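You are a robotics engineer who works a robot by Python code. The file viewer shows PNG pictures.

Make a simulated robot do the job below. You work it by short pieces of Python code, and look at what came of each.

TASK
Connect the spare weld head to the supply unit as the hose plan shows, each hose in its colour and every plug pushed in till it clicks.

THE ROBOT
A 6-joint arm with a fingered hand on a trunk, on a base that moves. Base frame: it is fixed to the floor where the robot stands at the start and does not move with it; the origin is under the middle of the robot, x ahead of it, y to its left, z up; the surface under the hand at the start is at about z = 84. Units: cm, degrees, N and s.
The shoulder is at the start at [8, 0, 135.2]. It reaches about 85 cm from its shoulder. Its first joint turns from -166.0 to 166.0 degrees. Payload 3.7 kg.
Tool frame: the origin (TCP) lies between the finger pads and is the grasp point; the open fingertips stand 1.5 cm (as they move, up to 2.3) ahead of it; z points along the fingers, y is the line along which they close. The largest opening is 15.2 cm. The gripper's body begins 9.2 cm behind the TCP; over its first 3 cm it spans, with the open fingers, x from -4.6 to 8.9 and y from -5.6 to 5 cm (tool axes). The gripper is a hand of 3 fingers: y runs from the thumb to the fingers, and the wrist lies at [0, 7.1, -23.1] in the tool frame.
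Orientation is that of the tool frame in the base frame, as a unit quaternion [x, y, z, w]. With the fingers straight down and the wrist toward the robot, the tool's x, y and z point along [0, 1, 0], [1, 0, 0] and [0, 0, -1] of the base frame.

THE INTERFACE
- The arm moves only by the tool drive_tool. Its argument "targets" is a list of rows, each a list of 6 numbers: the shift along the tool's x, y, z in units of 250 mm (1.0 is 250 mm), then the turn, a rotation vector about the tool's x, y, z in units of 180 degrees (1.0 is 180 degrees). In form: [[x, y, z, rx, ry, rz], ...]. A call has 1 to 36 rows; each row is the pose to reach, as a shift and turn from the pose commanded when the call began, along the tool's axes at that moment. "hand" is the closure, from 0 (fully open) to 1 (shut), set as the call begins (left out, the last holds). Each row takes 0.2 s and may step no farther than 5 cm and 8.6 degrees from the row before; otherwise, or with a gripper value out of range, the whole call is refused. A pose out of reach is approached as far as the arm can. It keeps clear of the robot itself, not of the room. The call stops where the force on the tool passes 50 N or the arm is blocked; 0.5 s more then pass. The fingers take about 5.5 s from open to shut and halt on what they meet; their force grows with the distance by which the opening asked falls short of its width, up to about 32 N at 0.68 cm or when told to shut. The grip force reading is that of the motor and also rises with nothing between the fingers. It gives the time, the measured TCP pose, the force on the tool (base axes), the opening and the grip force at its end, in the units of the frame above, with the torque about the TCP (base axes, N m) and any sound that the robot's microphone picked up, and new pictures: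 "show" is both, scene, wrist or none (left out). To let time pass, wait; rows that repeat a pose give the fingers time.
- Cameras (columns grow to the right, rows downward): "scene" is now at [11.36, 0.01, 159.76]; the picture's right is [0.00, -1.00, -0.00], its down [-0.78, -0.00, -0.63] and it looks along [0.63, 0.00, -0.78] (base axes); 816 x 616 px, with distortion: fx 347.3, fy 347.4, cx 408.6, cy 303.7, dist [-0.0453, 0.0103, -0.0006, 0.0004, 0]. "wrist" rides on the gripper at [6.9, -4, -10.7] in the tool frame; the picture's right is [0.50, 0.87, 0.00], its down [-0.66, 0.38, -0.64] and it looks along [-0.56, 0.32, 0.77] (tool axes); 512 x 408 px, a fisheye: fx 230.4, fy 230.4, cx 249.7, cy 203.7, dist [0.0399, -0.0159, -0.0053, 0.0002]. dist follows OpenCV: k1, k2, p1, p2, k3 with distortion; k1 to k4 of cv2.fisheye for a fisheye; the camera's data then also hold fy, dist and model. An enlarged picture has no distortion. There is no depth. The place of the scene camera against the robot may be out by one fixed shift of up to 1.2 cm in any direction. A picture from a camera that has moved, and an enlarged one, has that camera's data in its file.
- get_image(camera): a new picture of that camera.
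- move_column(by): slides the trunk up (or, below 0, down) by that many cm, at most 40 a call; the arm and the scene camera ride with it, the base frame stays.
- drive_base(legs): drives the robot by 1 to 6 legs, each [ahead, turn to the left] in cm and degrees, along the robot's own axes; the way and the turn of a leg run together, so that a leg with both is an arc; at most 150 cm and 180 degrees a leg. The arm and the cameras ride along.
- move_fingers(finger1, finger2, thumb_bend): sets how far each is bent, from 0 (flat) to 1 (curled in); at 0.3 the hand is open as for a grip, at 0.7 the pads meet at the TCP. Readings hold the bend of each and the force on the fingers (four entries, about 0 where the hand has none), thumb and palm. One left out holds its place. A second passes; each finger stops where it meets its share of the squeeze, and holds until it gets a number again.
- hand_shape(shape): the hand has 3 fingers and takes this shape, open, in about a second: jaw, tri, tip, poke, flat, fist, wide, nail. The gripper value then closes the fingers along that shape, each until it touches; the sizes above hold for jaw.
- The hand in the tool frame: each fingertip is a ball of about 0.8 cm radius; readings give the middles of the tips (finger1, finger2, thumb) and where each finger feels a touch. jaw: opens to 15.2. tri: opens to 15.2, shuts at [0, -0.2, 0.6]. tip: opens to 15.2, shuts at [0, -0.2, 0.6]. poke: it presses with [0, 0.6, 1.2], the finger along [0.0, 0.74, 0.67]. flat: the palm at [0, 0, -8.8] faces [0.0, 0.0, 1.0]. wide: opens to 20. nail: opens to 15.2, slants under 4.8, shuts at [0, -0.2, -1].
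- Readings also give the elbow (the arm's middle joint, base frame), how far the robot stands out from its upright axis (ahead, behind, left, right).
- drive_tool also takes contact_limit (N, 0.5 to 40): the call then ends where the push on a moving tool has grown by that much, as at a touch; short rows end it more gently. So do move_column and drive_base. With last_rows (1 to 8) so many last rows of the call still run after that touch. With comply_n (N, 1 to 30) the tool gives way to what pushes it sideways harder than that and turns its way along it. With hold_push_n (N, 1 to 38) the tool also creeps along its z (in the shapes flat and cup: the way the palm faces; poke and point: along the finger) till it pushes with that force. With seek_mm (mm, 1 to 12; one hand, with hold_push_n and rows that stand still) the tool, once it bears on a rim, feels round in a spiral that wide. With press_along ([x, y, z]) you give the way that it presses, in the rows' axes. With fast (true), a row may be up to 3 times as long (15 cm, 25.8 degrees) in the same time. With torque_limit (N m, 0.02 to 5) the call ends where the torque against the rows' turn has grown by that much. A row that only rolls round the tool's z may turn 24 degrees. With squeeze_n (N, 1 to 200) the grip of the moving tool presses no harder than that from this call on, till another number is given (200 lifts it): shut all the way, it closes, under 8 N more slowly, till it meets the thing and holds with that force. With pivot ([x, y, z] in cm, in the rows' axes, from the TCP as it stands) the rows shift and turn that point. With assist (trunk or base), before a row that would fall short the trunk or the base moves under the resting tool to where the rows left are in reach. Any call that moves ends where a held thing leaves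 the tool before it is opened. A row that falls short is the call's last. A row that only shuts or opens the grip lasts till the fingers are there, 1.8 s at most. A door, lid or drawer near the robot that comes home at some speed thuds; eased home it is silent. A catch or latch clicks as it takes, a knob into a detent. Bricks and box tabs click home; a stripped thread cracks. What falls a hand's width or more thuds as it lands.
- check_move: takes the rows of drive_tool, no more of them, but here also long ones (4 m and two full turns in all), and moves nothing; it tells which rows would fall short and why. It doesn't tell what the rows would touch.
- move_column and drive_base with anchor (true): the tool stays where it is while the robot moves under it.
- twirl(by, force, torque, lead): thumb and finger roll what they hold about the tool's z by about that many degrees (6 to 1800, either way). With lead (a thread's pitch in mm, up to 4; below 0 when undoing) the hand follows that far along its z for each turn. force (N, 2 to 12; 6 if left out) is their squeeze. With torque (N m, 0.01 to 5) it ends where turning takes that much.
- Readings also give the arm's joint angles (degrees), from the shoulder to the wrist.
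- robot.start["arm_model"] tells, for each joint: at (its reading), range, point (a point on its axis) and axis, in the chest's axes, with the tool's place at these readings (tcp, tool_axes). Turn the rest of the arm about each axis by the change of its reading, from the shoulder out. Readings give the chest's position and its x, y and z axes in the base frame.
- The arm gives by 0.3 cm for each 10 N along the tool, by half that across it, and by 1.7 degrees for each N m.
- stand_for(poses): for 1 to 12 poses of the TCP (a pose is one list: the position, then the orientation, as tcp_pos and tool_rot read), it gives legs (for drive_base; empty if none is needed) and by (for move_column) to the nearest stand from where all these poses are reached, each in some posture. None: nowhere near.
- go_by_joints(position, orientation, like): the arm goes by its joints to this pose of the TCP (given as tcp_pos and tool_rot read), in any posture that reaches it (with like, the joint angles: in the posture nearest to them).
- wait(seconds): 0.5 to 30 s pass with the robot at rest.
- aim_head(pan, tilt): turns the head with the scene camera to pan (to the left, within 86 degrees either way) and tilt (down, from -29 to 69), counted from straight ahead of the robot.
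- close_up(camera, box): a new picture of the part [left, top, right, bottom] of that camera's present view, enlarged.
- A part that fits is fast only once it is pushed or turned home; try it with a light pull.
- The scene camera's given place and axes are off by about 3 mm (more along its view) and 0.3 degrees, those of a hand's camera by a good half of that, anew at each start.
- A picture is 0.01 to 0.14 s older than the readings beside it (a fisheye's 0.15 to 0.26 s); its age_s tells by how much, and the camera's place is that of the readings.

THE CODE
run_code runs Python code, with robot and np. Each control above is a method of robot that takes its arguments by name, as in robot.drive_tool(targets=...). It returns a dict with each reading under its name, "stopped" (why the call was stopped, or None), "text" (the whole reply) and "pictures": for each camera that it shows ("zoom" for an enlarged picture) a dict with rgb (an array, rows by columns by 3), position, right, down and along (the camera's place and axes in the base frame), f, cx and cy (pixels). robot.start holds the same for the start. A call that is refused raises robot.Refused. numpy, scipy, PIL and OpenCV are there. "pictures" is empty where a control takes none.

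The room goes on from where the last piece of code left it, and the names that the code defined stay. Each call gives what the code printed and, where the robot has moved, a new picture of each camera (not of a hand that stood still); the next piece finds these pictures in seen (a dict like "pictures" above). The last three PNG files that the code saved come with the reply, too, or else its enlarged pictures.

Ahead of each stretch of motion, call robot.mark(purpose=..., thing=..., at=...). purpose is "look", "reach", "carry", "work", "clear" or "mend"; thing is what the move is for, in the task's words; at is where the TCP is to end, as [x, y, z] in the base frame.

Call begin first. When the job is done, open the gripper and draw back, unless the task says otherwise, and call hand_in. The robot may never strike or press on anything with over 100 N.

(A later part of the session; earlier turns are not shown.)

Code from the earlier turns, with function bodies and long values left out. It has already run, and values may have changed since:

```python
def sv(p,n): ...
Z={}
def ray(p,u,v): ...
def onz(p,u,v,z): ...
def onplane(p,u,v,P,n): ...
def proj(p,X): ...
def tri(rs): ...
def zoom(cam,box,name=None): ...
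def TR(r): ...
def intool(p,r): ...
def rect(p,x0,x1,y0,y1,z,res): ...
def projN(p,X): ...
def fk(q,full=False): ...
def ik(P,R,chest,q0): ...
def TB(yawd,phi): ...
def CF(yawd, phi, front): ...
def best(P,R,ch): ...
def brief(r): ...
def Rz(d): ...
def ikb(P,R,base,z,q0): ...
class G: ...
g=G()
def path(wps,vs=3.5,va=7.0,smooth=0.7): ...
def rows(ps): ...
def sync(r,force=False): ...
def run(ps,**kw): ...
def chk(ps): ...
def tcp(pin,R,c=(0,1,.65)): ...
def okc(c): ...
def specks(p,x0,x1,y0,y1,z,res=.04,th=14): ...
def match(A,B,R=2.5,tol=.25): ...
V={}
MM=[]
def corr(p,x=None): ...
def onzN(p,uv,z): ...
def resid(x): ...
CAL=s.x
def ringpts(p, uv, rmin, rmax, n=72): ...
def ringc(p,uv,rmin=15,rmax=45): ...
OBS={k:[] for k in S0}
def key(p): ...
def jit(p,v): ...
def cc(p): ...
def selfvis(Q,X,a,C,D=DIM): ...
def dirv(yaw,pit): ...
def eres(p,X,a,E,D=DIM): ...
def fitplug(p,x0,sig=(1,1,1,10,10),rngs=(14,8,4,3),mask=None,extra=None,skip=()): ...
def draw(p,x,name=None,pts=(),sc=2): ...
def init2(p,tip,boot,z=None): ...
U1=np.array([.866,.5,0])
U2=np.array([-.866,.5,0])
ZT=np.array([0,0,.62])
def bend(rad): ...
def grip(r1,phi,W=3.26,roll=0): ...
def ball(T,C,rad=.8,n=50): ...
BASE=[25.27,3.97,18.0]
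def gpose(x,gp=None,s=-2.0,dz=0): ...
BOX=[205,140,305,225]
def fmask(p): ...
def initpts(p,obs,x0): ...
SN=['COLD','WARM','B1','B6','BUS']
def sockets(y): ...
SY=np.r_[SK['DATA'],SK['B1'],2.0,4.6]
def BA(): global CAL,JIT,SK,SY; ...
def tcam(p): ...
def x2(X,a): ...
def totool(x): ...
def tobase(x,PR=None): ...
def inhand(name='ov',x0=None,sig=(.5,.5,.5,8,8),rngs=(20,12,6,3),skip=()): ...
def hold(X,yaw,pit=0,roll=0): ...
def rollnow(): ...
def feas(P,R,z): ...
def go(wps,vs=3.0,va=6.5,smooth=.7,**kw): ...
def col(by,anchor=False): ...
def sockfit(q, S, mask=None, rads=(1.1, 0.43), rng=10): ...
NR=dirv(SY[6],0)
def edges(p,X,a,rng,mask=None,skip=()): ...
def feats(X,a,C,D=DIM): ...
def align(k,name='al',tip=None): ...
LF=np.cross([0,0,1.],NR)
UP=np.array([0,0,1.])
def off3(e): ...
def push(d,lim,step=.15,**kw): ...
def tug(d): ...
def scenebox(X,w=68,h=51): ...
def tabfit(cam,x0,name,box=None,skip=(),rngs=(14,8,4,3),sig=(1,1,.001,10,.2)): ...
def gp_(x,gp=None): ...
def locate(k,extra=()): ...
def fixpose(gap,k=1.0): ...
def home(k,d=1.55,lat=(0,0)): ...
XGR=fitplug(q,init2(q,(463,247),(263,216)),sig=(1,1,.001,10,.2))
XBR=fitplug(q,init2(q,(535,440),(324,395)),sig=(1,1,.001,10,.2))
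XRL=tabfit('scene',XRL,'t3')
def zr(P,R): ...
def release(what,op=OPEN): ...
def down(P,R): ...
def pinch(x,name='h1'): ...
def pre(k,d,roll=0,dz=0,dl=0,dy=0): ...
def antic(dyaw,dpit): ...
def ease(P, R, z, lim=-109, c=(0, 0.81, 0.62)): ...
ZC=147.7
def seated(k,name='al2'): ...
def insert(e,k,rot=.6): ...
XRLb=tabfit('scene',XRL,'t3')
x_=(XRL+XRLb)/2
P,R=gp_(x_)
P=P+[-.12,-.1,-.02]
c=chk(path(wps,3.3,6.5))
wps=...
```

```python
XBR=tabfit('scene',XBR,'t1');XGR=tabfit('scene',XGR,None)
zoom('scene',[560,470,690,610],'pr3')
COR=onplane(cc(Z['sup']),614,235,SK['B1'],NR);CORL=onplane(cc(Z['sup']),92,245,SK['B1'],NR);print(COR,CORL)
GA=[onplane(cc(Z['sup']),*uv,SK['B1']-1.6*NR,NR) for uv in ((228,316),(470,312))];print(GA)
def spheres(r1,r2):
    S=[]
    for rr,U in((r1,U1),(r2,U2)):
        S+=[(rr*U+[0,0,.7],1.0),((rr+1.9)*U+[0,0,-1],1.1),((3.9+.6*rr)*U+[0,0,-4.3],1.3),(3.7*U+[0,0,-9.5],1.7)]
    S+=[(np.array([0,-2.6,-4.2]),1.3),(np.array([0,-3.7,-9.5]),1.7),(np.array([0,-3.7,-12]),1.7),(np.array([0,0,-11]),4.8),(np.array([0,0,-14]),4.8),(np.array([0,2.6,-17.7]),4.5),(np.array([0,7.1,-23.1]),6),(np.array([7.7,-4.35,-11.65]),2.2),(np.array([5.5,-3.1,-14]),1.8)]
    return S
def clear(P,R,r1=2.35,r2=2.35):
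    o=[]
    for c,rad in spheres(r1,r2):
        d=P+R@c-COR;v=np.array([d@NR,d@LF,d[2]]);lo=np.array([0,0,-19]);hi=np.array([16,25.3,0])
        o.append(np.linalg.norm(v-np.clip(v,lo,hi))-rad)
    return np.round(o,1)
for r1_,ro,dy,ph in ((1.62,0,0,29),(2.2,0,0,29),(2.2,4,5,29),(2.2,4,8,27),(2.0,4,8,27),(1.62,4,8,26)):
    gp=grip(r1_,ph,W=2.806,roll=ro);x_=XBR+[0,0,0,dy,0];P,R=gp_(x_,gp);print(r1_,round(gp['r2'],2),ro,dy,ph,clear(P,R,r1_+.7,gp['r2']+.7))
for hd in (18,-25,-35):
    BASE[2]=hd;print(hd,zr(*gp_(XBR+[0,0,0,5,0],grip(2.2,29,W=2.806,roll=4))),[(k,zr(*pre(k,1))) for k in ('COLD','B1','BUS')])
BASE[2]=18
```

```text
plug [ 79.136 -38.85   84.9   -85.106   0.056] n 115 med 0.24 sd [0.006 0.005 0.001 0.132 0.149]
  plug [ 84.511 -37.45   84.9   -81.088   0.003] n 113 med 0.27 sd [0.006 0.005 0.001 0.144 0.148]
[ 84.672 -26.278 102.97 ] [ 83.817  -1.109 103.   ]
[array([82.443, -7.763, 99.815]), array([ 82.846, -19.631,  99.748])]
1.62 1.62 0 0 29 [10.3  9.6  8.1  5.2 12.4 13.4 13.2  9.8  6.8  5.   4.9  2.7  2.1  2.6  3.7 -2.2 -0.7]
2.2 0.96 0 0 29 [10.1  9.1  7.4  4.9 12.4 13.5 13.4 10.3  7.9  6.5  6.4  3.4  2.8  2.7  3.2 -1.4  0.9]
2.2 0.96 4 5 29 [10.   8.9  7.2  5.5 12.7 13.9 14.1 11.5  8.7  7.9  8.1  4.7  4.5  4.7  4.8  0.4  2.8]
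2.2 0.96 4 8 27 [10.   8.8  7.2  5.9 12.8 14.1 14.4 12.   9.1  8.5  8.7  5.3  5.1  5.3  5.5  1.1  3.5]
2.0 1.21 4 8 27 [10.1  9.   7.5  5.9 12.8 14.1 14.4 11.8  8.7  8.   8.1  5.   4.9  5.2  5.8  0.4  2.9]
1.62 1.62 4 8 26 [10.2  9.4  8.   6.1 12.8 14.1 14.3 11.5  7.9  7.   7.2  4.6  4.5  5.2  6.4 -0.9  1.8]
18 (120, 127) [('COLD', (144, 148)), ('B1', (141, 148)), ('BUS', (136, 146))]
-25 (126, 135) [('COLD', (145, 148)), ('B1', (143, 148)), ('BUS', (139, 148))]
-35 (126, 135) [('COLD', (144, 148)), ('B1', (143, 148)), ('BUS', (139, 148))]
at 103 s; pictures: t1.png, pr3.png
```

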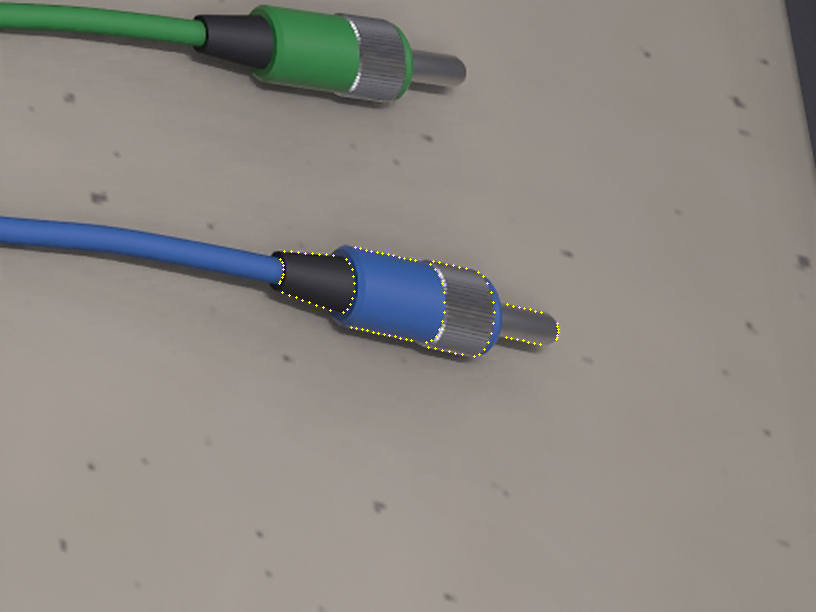

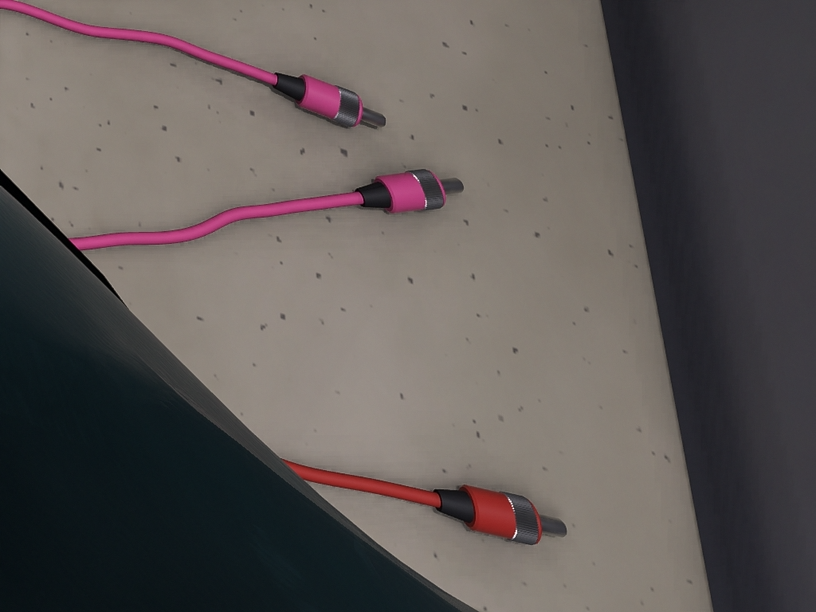

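```python
Rr=TB(-15,31)
wps=[(g.P+[-.3,0,2.8],g.R,1.5),ease(tcp([75,6,95.5],Rr),Rr,ZC)]
c=chk(path(wps,3,6.5))
if okc(c):
    release('red hose plug in OUT')
    r=go(wps)
    robot.mark(purpose='reach',thing='blue hose, right plug',at=[79,-36,85.3])
    r=robot.drive_base(legs=[[0,-43]]);brief(r);sync(r,True);print(r['robot x, y, heading'])
    BASE=[r['chest position'][0],r['chest position'][1],float(np.degrees(np.arctan2(r['chest axes'][0][1],r['chest axes'][0][0])))];print(BASE)
```

```text
lean 8
8 rows; every row is in reach
fingertips at the last pose, as now bent (base frame): [[75.5, 7.4, 95.2], [74.8, 4.7, 95.1], [73.8, 6.2, 100.3]]
t 104.3 stop None P [79.92, 11.03, 90.98] q [0.677, 0.7, 0.179, 0.14] F [-0.5, 0.3, 0.3] T [-0.01, 0.01, 0.04]
  bend [0.62, 0.62, 1.0] ff [0.0, 0.0, 0.0, 0.0, 0.1, 0.0] tips [[1.95, 1.17, 0.53], [-2.01, 1.24, 0.62], [-0.02, 3.03, -4.01]] gap 3.9 gf 0.1
  J [13.8, 23.9, 0.0, 66.7, 3.2, -104.4, 1.8] chest [25.37, 4.06, 147.79]
  * mean force [0.22, -0.38, -0.42]
  meas-cmd [ 0.204  0.132 -0.062] 0.1
t 106.3 stop None P [73.92, 6.39, 95.27] q [0.752, 0.571, 0.214, 0.251] F [-0.8, -0.3, -0.1] T [0.0, 0.02, 0.05]
  bend [0.62, 0.62, 1.0] ff [0.0, 0.1, 0.1, 0.1, 0.0, 0.0] tips [[1.95, 1.17, 0.53], [-2.01, 1.24, 0.62], [-0.02, 3.03, -4.01]] gap 3.9 gf 0.1
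  J [15.5, 4.4, 0.0, 101.4, 2.5, -106.7, 17.9] chest [25.36, 4.06, 147.79]
  * joints allow a turn about the tool's z of [140.0, -190.0]
  meas-cmd [ 0.078  0.081 -0.134] 0.28
t 109.1 stop None P [62.72, -27.11, 95.25] q [0.907, 0.259, 0.109, 0.312] F [0.1, 0.4, -0.3] T [0.0, 0.02, 0.04]
  bend [0.62, 0.62, 1.0] ff [0.0, 0.0, 0.0, 0.1, 0.1, 0.0] tips [[1.95, 1.17, 0.53], [-2.01, 1.24, 0.62], [-0.02, 3.03, -4.01]] gap 3.9 gf 0.1
  J [15.6, 4.4, 0.0, 101.4, 2.5, -106.7, 17.8] chest [25.34, 4.06, 147.79]
  meas-cmd [-11.122 -33.419  -0.154] 42.53
  (resynced)
[25.49, 3.98, -24.6]
[25.34, 4.06, -24.701909704379542]
at 109 s; pictures: scene, wrist
```

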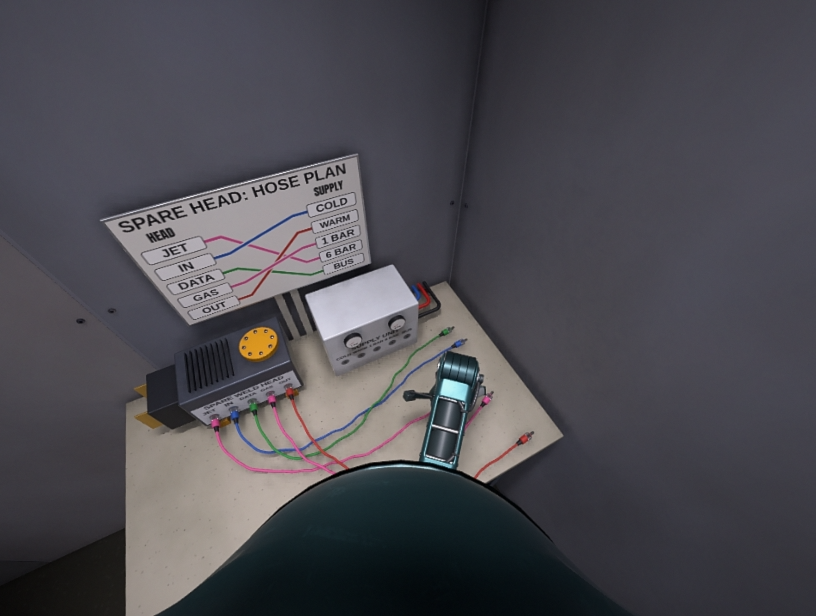

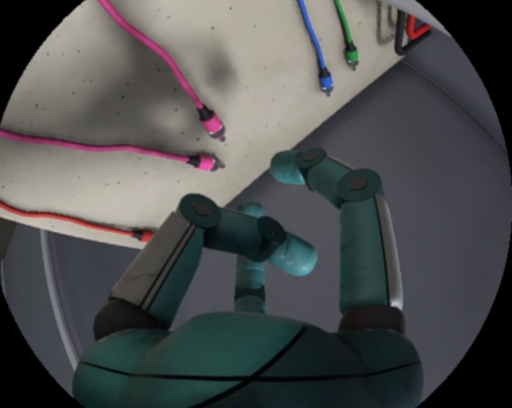

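```python
zoom('scene',[332,318,422,380],'ss3')
for k in SN:
    uv,_,_=sockfit(cc(Z['ss3']),SK[k],None,rads=(1.112,.438),rng=7);OBS[k].append(('ss3',uv))
for n in ('ss','ss2'):
  for k in SN:
    uv,_,_=sockfit(cc(Z[n]),SK[k],None,rads=(1.112,.438),rng=4);OBS[k]=[(m,(uv if m==n else u)) for m,u in OBS[k]]
zoom('scene',[300,360,460,460],'s4a');zoom('wrist',[200,0,380,150],'w6a')
V['s4a']=specks(Z['s4a'],55,84,-25,8,84);V['w6a']=specks(Z['w6a'],60,90,-45,-22,84,res=.03,th=12)
for a,b in (('s4a','s3a'),('w6a','s2b')):
    i,j,M=match(V[a],V[b],R=1.5);print(a,b,len(i),M[:,:2].ravel(),(V[b][j]-V[a][i]).mean(0))
    if len(i)>=5: MM.append((a,b,projN(Z[a],V[a][i]),projN(Z[b],V[b][j])))
old=CAL.copy(),SY.copy();print(old);BA();NR=dirv(SY[6],0);LF=np.cross(UP,NR)
XBR2=tabfit('scene',XBR,None);XBR3=tabfit('wrist',XBR,'t1')
zoom('scene',[195,365,325,455],'z2');zoom('scene',[390,300,480,410],'z3')
P,R=TR(g.r);q=cc(Z['z3']);draw(q,None,'z3',pts=ball(P+R@[7.7,-4.35,-11.65],q['position'],2.2),sc=1)
```

```text
sock [ 0.075 -0.115  1.114  0.441] 120 0.37
  sock [ 0.073 -0.111  1.113  0.442] 120 0.39
  sock [ 0.072 -0.101  1.113  0.445] 119 0.28
  sock [ 0.072 -0.099  1.112  0.442] 113 0.31
  sock [ 0.074 -0.09   1.112  0.439] 110 0.35
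  sock [-0.004 -0.034  1.113  0.445] 120 0.26
  sock [-0.002 -0.033  1.113  0.446] 120 0.27
  sock [-0.001 -0.025  1.113  0.445] 120 0.24
  sock [-0.    -0.023  1.113  0.443] 120 0.24
  sock [-0.    -0.024  1.112  0.447] 120 0.26
  sock [-0.002 -0.029  1.113  0.442] 95 0.14
  sock [-0.009 -0.039  1.113  0.444] 113 0.35
  sock [-0.009 -0.03   1.112  0.443] 112 0.23
  sock [-0.012 -0.034  1.112  0.441] 109 0.31
  sock [-0.014 -0.035  1.112  0.439] 110 0.33
s4a s3a 39 [ 1.003  0.001 -0.001  1.002] [-0.075  0.232  0.   ]
w6a s2b 24 [ 1.015 -0.003  0.     1.011] [0.836 0.242 0.   ]
(array([84.07 , -0.014,  0.132, -0.325,  0.149, -0.055,  0.048,  0.285,  0.477,  0.061, -0.139,  0.093,  0.09 ]), array([ 83.069,  20.162,  90.069,  84.248, -13.789,  90.066,   1.945,   4.597]))
[84.067  0.011  0.099 -0.303  0.152 -0.033  0.067  0.244  0.49   0.125 -0.143  0.093  0.108] 
 [ 83.04   20.205  90.06   84.18  -13.711  90.055   1.94    4.592] 
 [0.04  0.026 0.029 0.036 0.038 0.042 0.037 0.053 0.055 0.062 0.035 0.039 0.039 0.047 0.035 0.042 0.049 0.041 0.046 0.054 0.005] 0.5784469648892588
  plug [ 79.066 -38.738  84.897 -85.096  -0.054] n 115 med 0.25 sd [0.006 0.006 0.001 0.157 0.175]
  plug [ 79.092 -38.73   84.897 -84.705  -0.289] n 118 med 0.26 sd [0.009 0.013 0.001 0.166 0.199]
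at 109 s; pictures: t1.png, z2.png, z3.png
```

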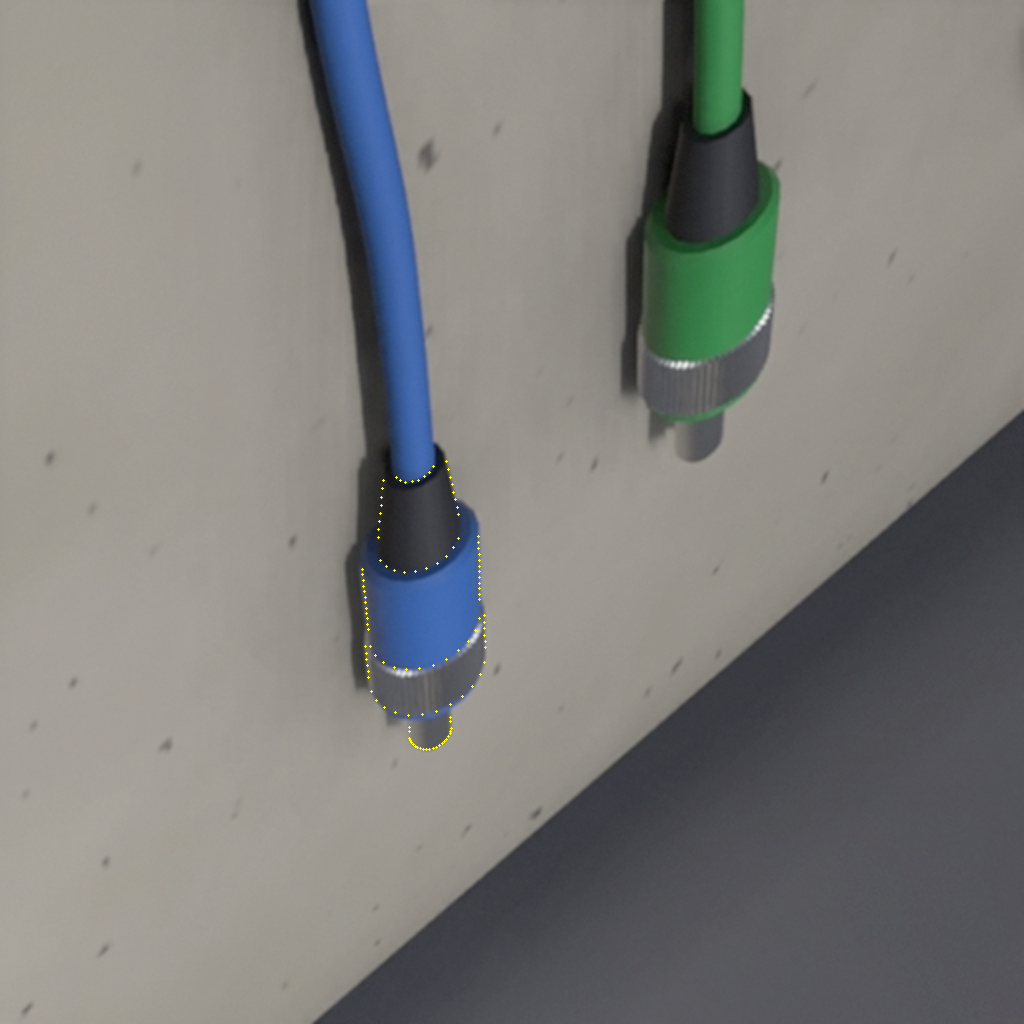

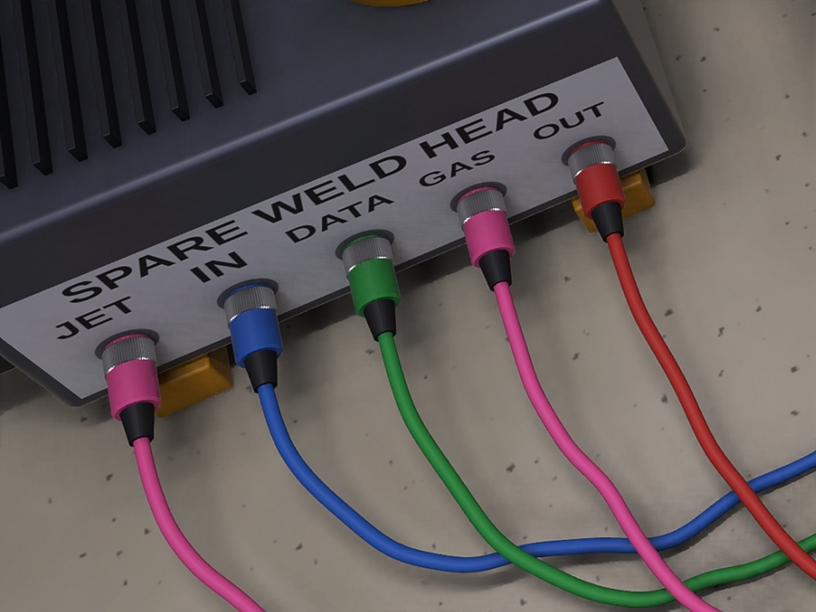

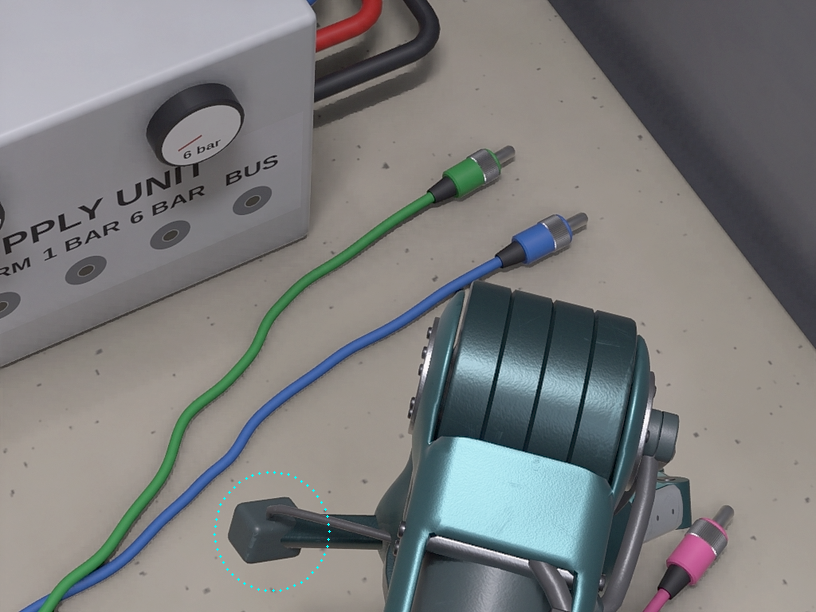

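```python
COR=onplane(cc(Z['sup']),614,235,SK['B1'],NR)
GB=grip(2.15,28,W=2.806,roll=4);DY=6
xb_=(XBR2+XBR3)/2;P,R=gp_(xb_+[0,0,0,DY,0],GB);P=P+[-.1,.07,.05];print(GB,clear(P,R,2.85,1.7),ikb(P,R,BASE,134.3,g.r['joint angles']))
print([P+R@(rr*U+ZT) for rr,U in((GB['r1']+.7,U1),(GB['r2']+.7,U2))])
wps=[(P+[-.8,0,13.5+2.2],R)];c=chk(path(wps,3.3,6.5))
if okc(c):
    r=robot.move_fingers(finger1=float(bend(GB['r1']+.7)),finger2=float(bend(GB['r2']+.7)));brief(r);sync(r)
    r=go(wps,vs=3.3)
    col(-13.5)
    x=tabfit('wrist',xb_,'t1');zoom('scene',[380,250,500,350],'z3')
```

```text
{'r1': 2.15, 'r2': np.float64(1.0242286678682724), 'c': array([0.487, 0.794, 0.62 ]), 'M': array([[-0.177,  0.984, -0.026],
       [ 0.865,  0.168,  0.473],
       [ 0.469,  0.062, -0.881]])} [10.   8.8  7.2  5.7 12.7 13.9 14.2 11.7  8.8  8.1  8.3  4.9  4.8  5.   5.3  0.6  3. ] (array([ 11.327,  51.533,   0.   ,  31.26 ,   5.123, -93.506,  32.648]), np.float64(5.186947149746448e-14))
[array([ 80.629, -36.4  ,  85.468]), array([ 76.753, -37.379,  85.303])]
8 rows; every row is in reach
fingertips at the last pose, as now bent (base frame): [[79.3, -36.5, 101.1], [75.5, -37.9, 101.2], [77.3, -36.6, 106.0]]
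t 110.0 stop None P [62.71, -27.08, 95.26] q [0.907, 0.259, 0.109, 0.312] F [-0.8, 0.6, -0.8] T [0.0, 0.01, 0.0]
  bend [0.59, 0.65, 1.0] ff [0.1, 0.0, 0.0, 0.0, 0.0, 0.0] tips [[2.44, 1.44, 0.61], [-1.51, 0.9, 0.66], [-0.02, 3.03, -4.01]] gap 4.01 gf 0.0
  J [15.6, 4.5, 0.0, 101.4, 2.5, -106.8, 17.8] chest [25.34, 4.1, 147.79]
  * mean force [-0.08, 0.09, -0.07]
  meas-cmd [-0.01  0.03  0.01] 0.0
t 112.0 stop None P [76.92, -35.77, 101.12] q [0.953, 0.181, 0.032, 0.242] F [-0.4, 0.1, 0.4] T [0.02, 0.01, -0.01]
  bend [0.59, 0.65, 1.0] ff [0.0, 0.1, 0.0, 0.1, 0.0, 0.1] tips [[2.44, 1.44, 0.61], [-1.51, 0.9, 0.66], [-0.02, 3.03, -4.01]] gap 3.97 gf 0.0
  J [11.9, 47.3, 0.0, 45.1, 5.2, -103.2, 33.2] chest [25.34, 4.09, 147.79]
  * joints allow a turn about the tool's z of [140.0, -210.0]
  meas-cmd [-0.044  0.085  0.017] 0.19
t 114.3 stop None P [76.92, -35.96, 87.59] q [0.953, 0.181, 0.033, 0.242] F [-0.5, 0.3, -0.5] T [0.0, -0.01, 0.03]
  bend [0.59, 0.65, 1.0] ff [0.0, 0.0, 0.0, 0.0, 0.0, 0.0] tips [[2.44, 1.44, 0.61], [-1.51, 0.9, 0.66], [-0.02, 3.03, -4.01]] gap 3.96 gf 0.1
  J [12.0, 47.3, 0.0, 45.3, 5.2, -103.3, 33.1] chest [25.39, 3.98, 134.14]
  meas-cmd [-0.044 -0.105 -0.013] 0.16
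  plug [ 79.028 -38.816  84.897 -85.151   0.13 ] n 89 med 0.26 sd [0.007 0.016 0.001 0.145 0.232]
at 114 s; pictures: scene, wrist, t1.png, z3.png
```

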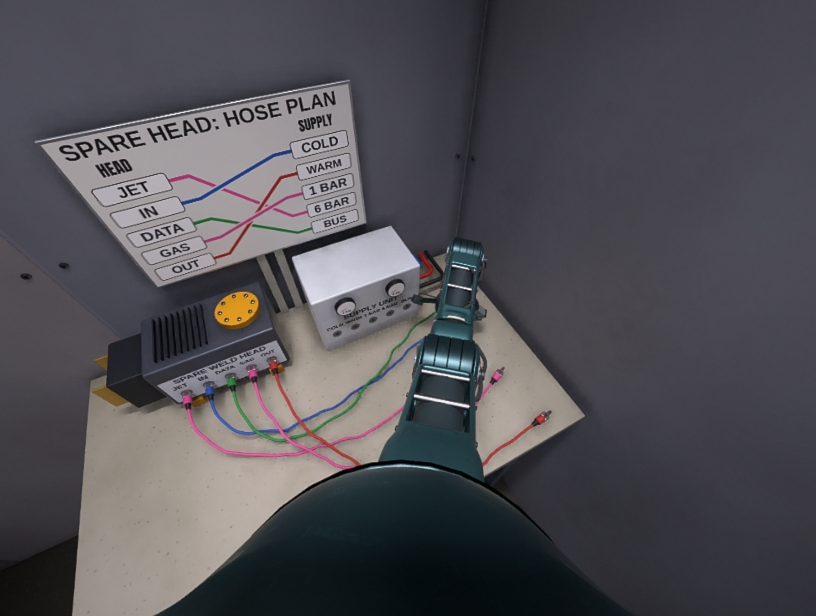

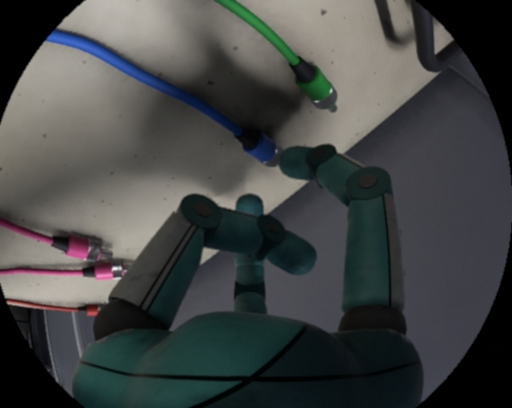

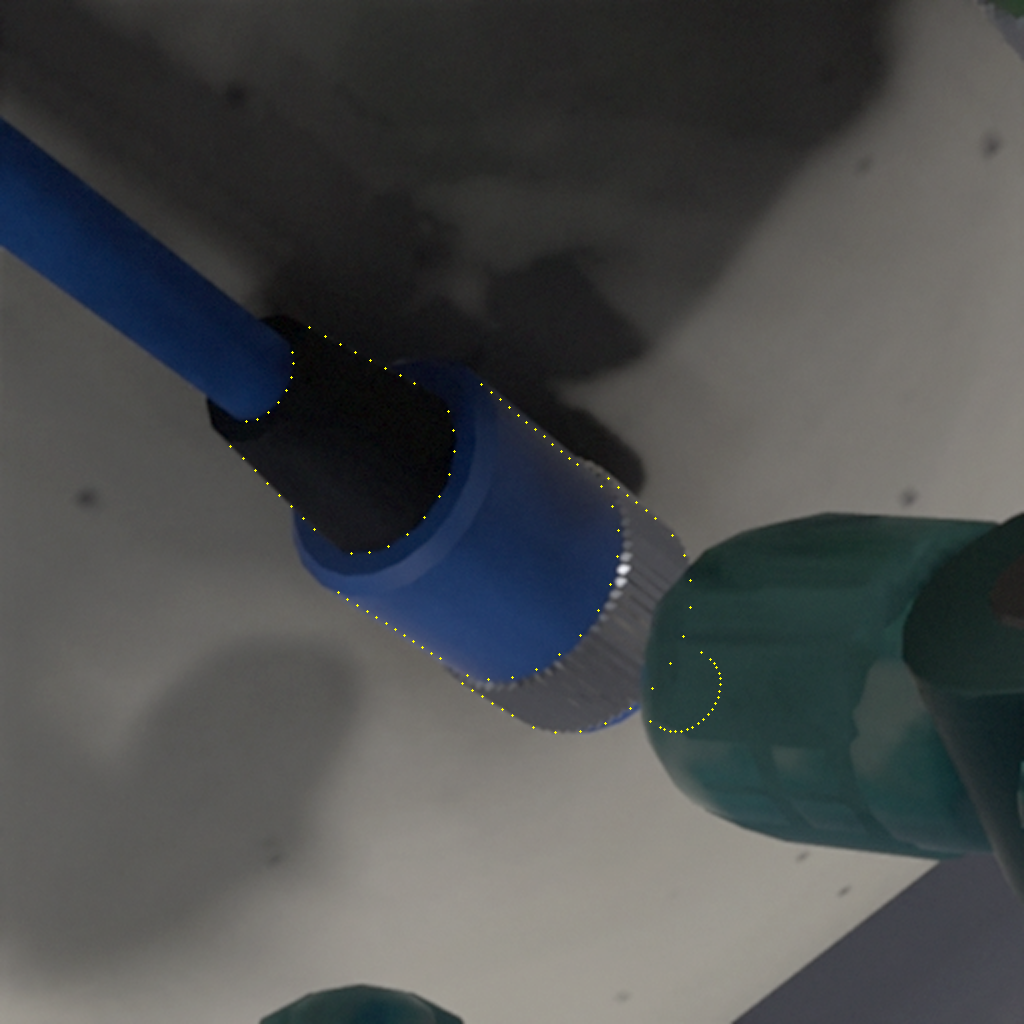

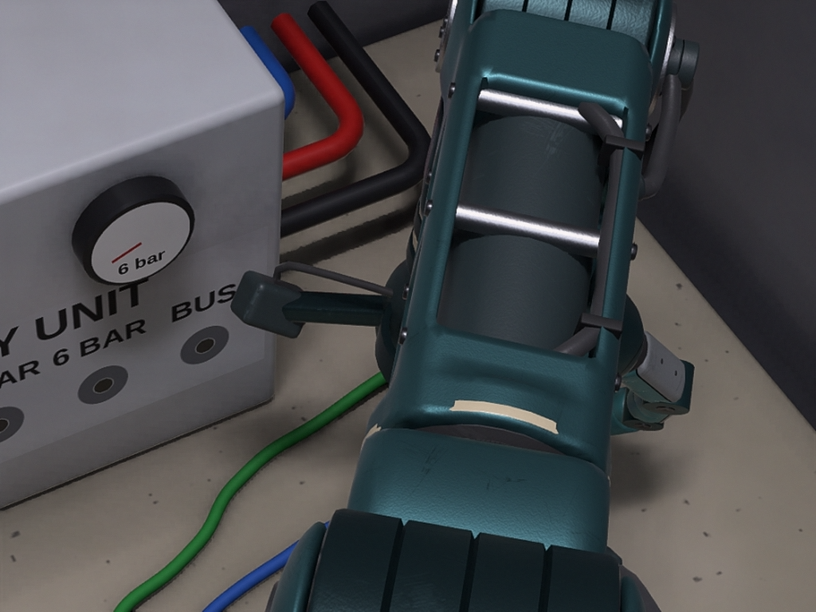

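```python
Pf=P+[.15,0,-.1]
r=go([(Pf+[0,0,1.3],R,.8),(Pf,R,.5)],smooth=.3)
BOX=[205,135,305,220]
x=tabfit('wrist',xb_,'t1',box=BOX);d=gp_(np.r_[x[:3],xb_[3]+DY,0],GB)[0]-TR(r)[0];print(d)
if abs(d[0])<.3 and abs(d[1])<.5 and max(r['finger forces'])<4:
    r=robot.move_fingers(finger1=float(bend(GB['r1'])+.063),finger2=float(bend(GB['r2'])+.063));brief(r);sync(r);inhand('h1',x0=totool(xb_),skip=('ak',))
```

```text
t 115.8 stop None P [78.0, -35.9, 85.47] q [0.953, 0.181, 0.033, 0.242] F [1.1, 0.9, 0.3] T [-0.02, -0.02, 0.01]
  bend [0.59, 0.65, 1.0] ff [0.0, 0.0, 0.0, 0.1, 0.0, 0.0] tips [[2.44, 1.44, 0.61], [-1.51, 0.9, 0.66], [-0.02, 3.03, -4.01]] gap 3.99 gf 0.1
  J [11.4, 51.9, 0.0, 30.6, 5.2, -93.1, 32.8] chest [25.41, 3.97, 134.14]
  * joints allow a turn about the tool's z of [130.0, -10.0]
  meas-cmd [ 0.086 -0.045  0.167] 0.16
  plug [ 79.189 -38.361  84.897 -85.909  -1.245] n 89 med 0.36 sd [0.004 0.007 0.001 0.087 0.124]
[-0.026  0.349 -0.117]
t 117.0 stop None P [77.75, -35.98, 85.5] q [0.952, 0.181, 0.035, 0.242] F [-0.6, -0.4, 3.4] T [-0.02, -0.06, 0.03]
  bend [0.57, 0.77, 1.0] ff [13.6, 11.4, 0.0, 0.0, 0.1, 0.0] tips [[2.45, 1.5, 1.17], [0.39, -0.31, -0.38], [-0.02, 3.03, -4.01]] gap 4.45 gf 12.6
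  J [11.4, 51.6, 0.0, 31.2, 5.2, -93.4, 32.8] chest [25.35, 4.0, 134.14]
  * mean force [-0.65, -0.16, 1.28]
  * touch [[2.27, 1.15, 1.17], [1.09, -0.12, 0.49], None]
  meas-cmd [-0.164 -0.125  0.197] 0.29
  plug [  1.019   1.43    0.549 112.559  35.375] n 38 med 0.26 sd [0.016 0.024 0.038 0.389 0.298]
   tips [-0.035 -1.651] mid [-0.843  0.05  -0.41 ] touch [array([-0.243,  1.048, -0.934]), array([-1.223, -0.529, -0.797])]
   base [ 79.253 -37.026  85.674 -87.399  -8.404]
at 117 s; pictures: scene, wrist, t1.png, h1.png
```

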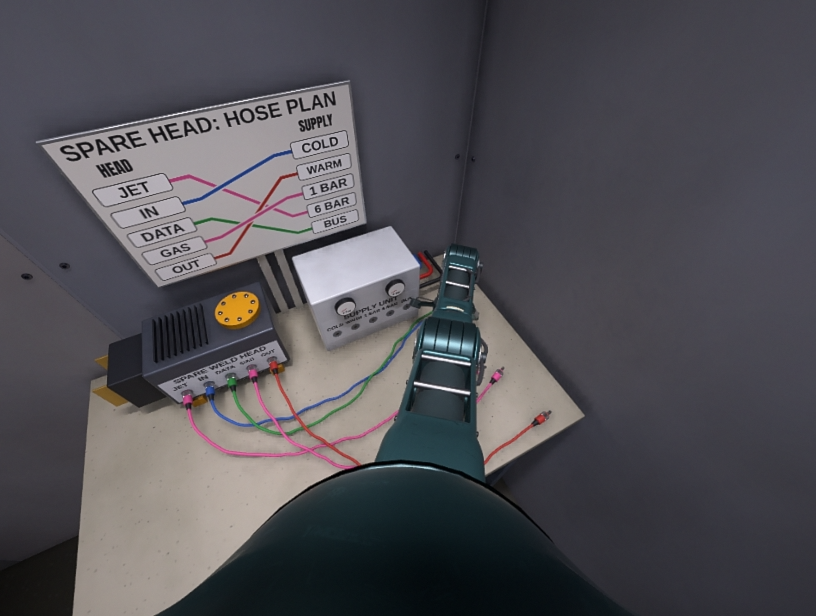

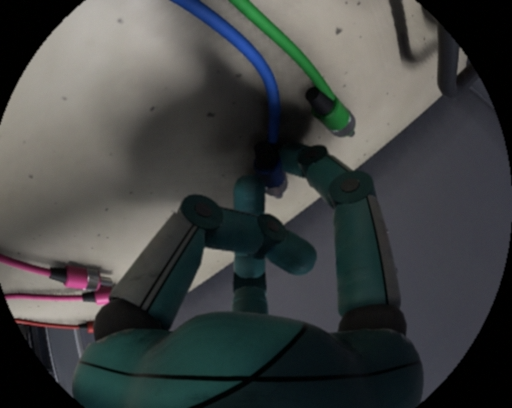

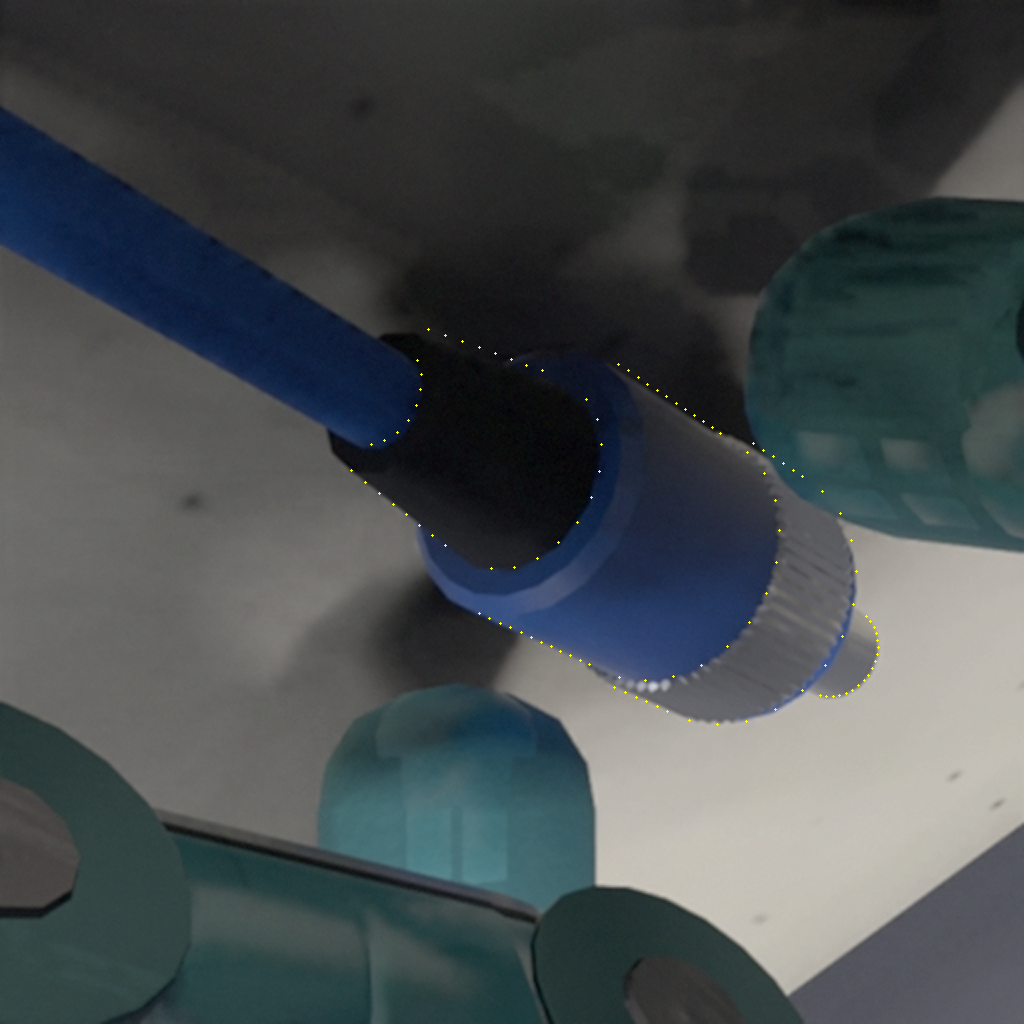

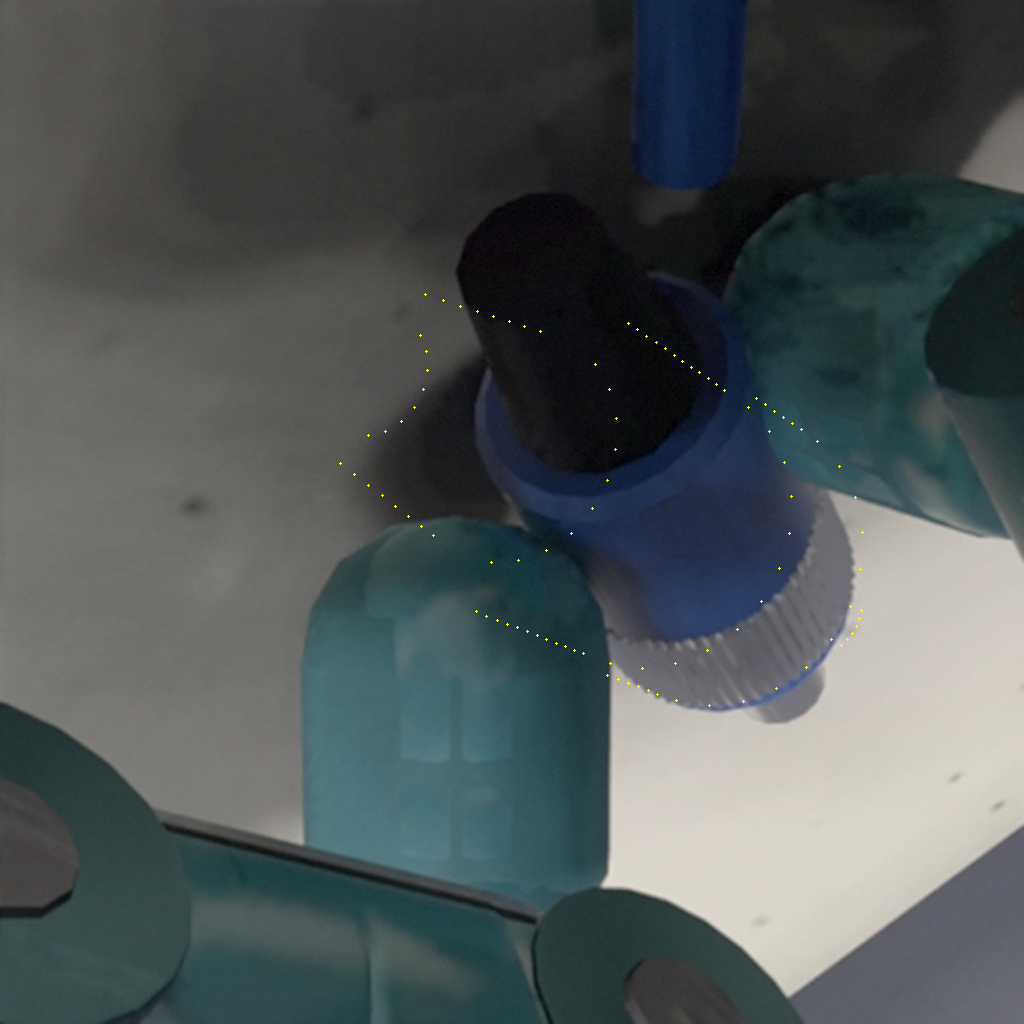

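```python
r=robot.wait(seconds=0.5);brief(r);sync(r)
p=zoom('wrist',[215,115,325,215]);Z['wb']=p;draw(cc(p),None,'h1')
zoom('scene',[380,270,500,380],'z3')
```

```text
t 117.8 stop None P [78.03, -35.8, 85.66] q [0.953, 0.181, 0.034, 0.242] F [1.8, 2.0, 8.2] T [0.02, -0.07, -0.03]
  bend [0.62, 0.8, 1.0] ff [7.6, 13.4, 0.1, 0.1, 0.0, 0.0] tips [[1.7, 0.99, 1.0], [0.81, -0.56, -0.88], [0.03, 2.91, -4.28]] gap 4.35 gf 10.4
  J [11.3, 52.2, 0.0, 30.5, 5.3, -93.2, 32.7] chest [25.4, 4.15, 134.12]
  * mean force [1.03, 1.14, 6.47]
  * touch [[1.39, 0.46, 0.79], [1.0, -0.28, -0.06], None]
  meas-cmd [0.116 0.055 0.357] 0.21
at 118 s; pictures: scene, wrist, h1.png, z3.png
```

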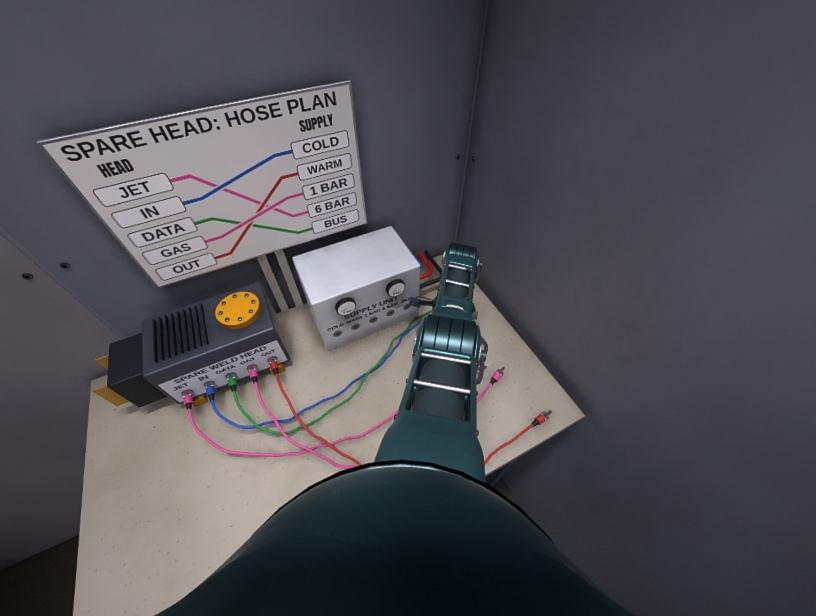

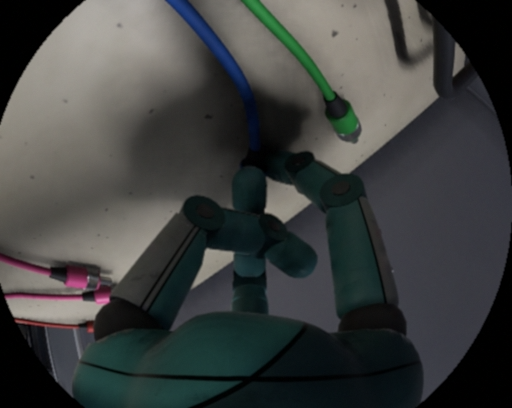

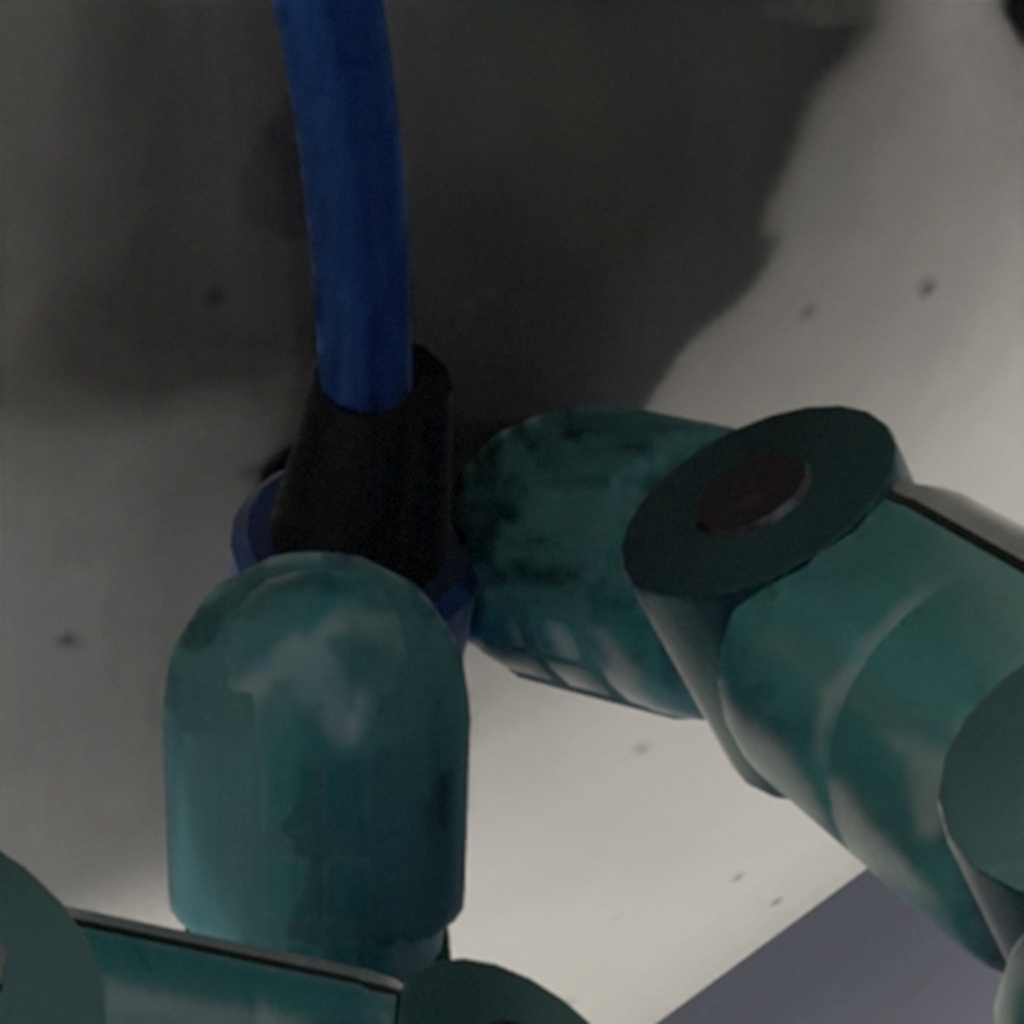

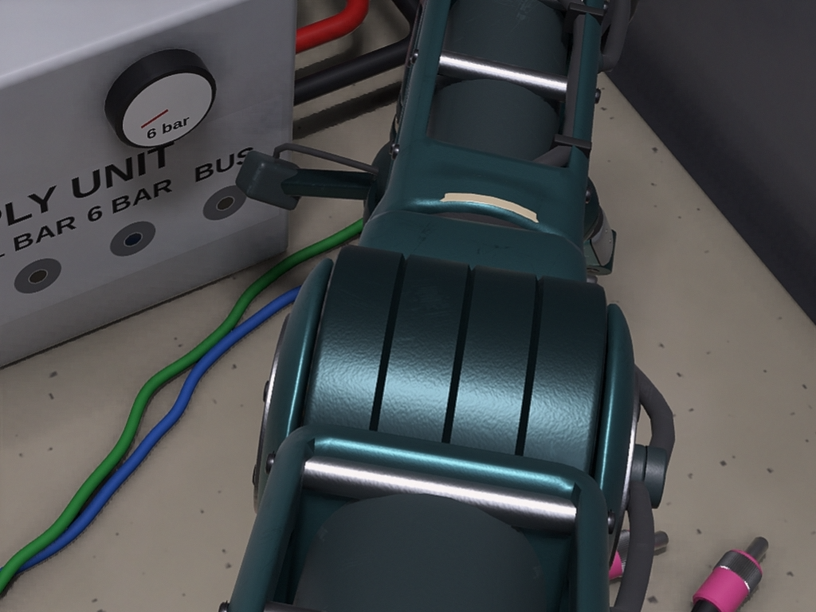

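```python
robot.mark(purpose='mend',thing='blue hose, right plug',at=g.P.tolist())
r=robot.move_fingers(finger1=.61,finger2=.61);brief(r);sync(r)
p=zoom('wrist',[200,120,320,225]);Z['wb']=p;draw(cc(p),None,'h1')
```

```text
t 119.1 stop None P [77.98, -35.91, 85.4] q [0.953, 0.182, 0.033, 0.241] F [0.2, -0.4, 2.2] T [0.04, -0.07, 0.05]
  bend [0.63, 0.61, 1.0] ff [2.3, 0.1, 0.1, 0.0, 0.0, 0.0] tips [[1.67, 0.99, 0.86], [-2.19, 1.31, 0.69], [-0.04, 2.94, -4.17]] gap 4.07 gf 1.3
  J [11.3, 52.3, 0.0, 29.8, 5.2, -92.8, 32.7] chest [25.49, 4.15, 134.25]
  * mean force [0.3, 0.87, 4.31]
  * touch [[1.83, 0.48, 1.84], None, None]
  meas-cmd [ 0.066 -0.055  0.097] 0.13
at 119 s; pictures: scene, wrist, h1.png
```

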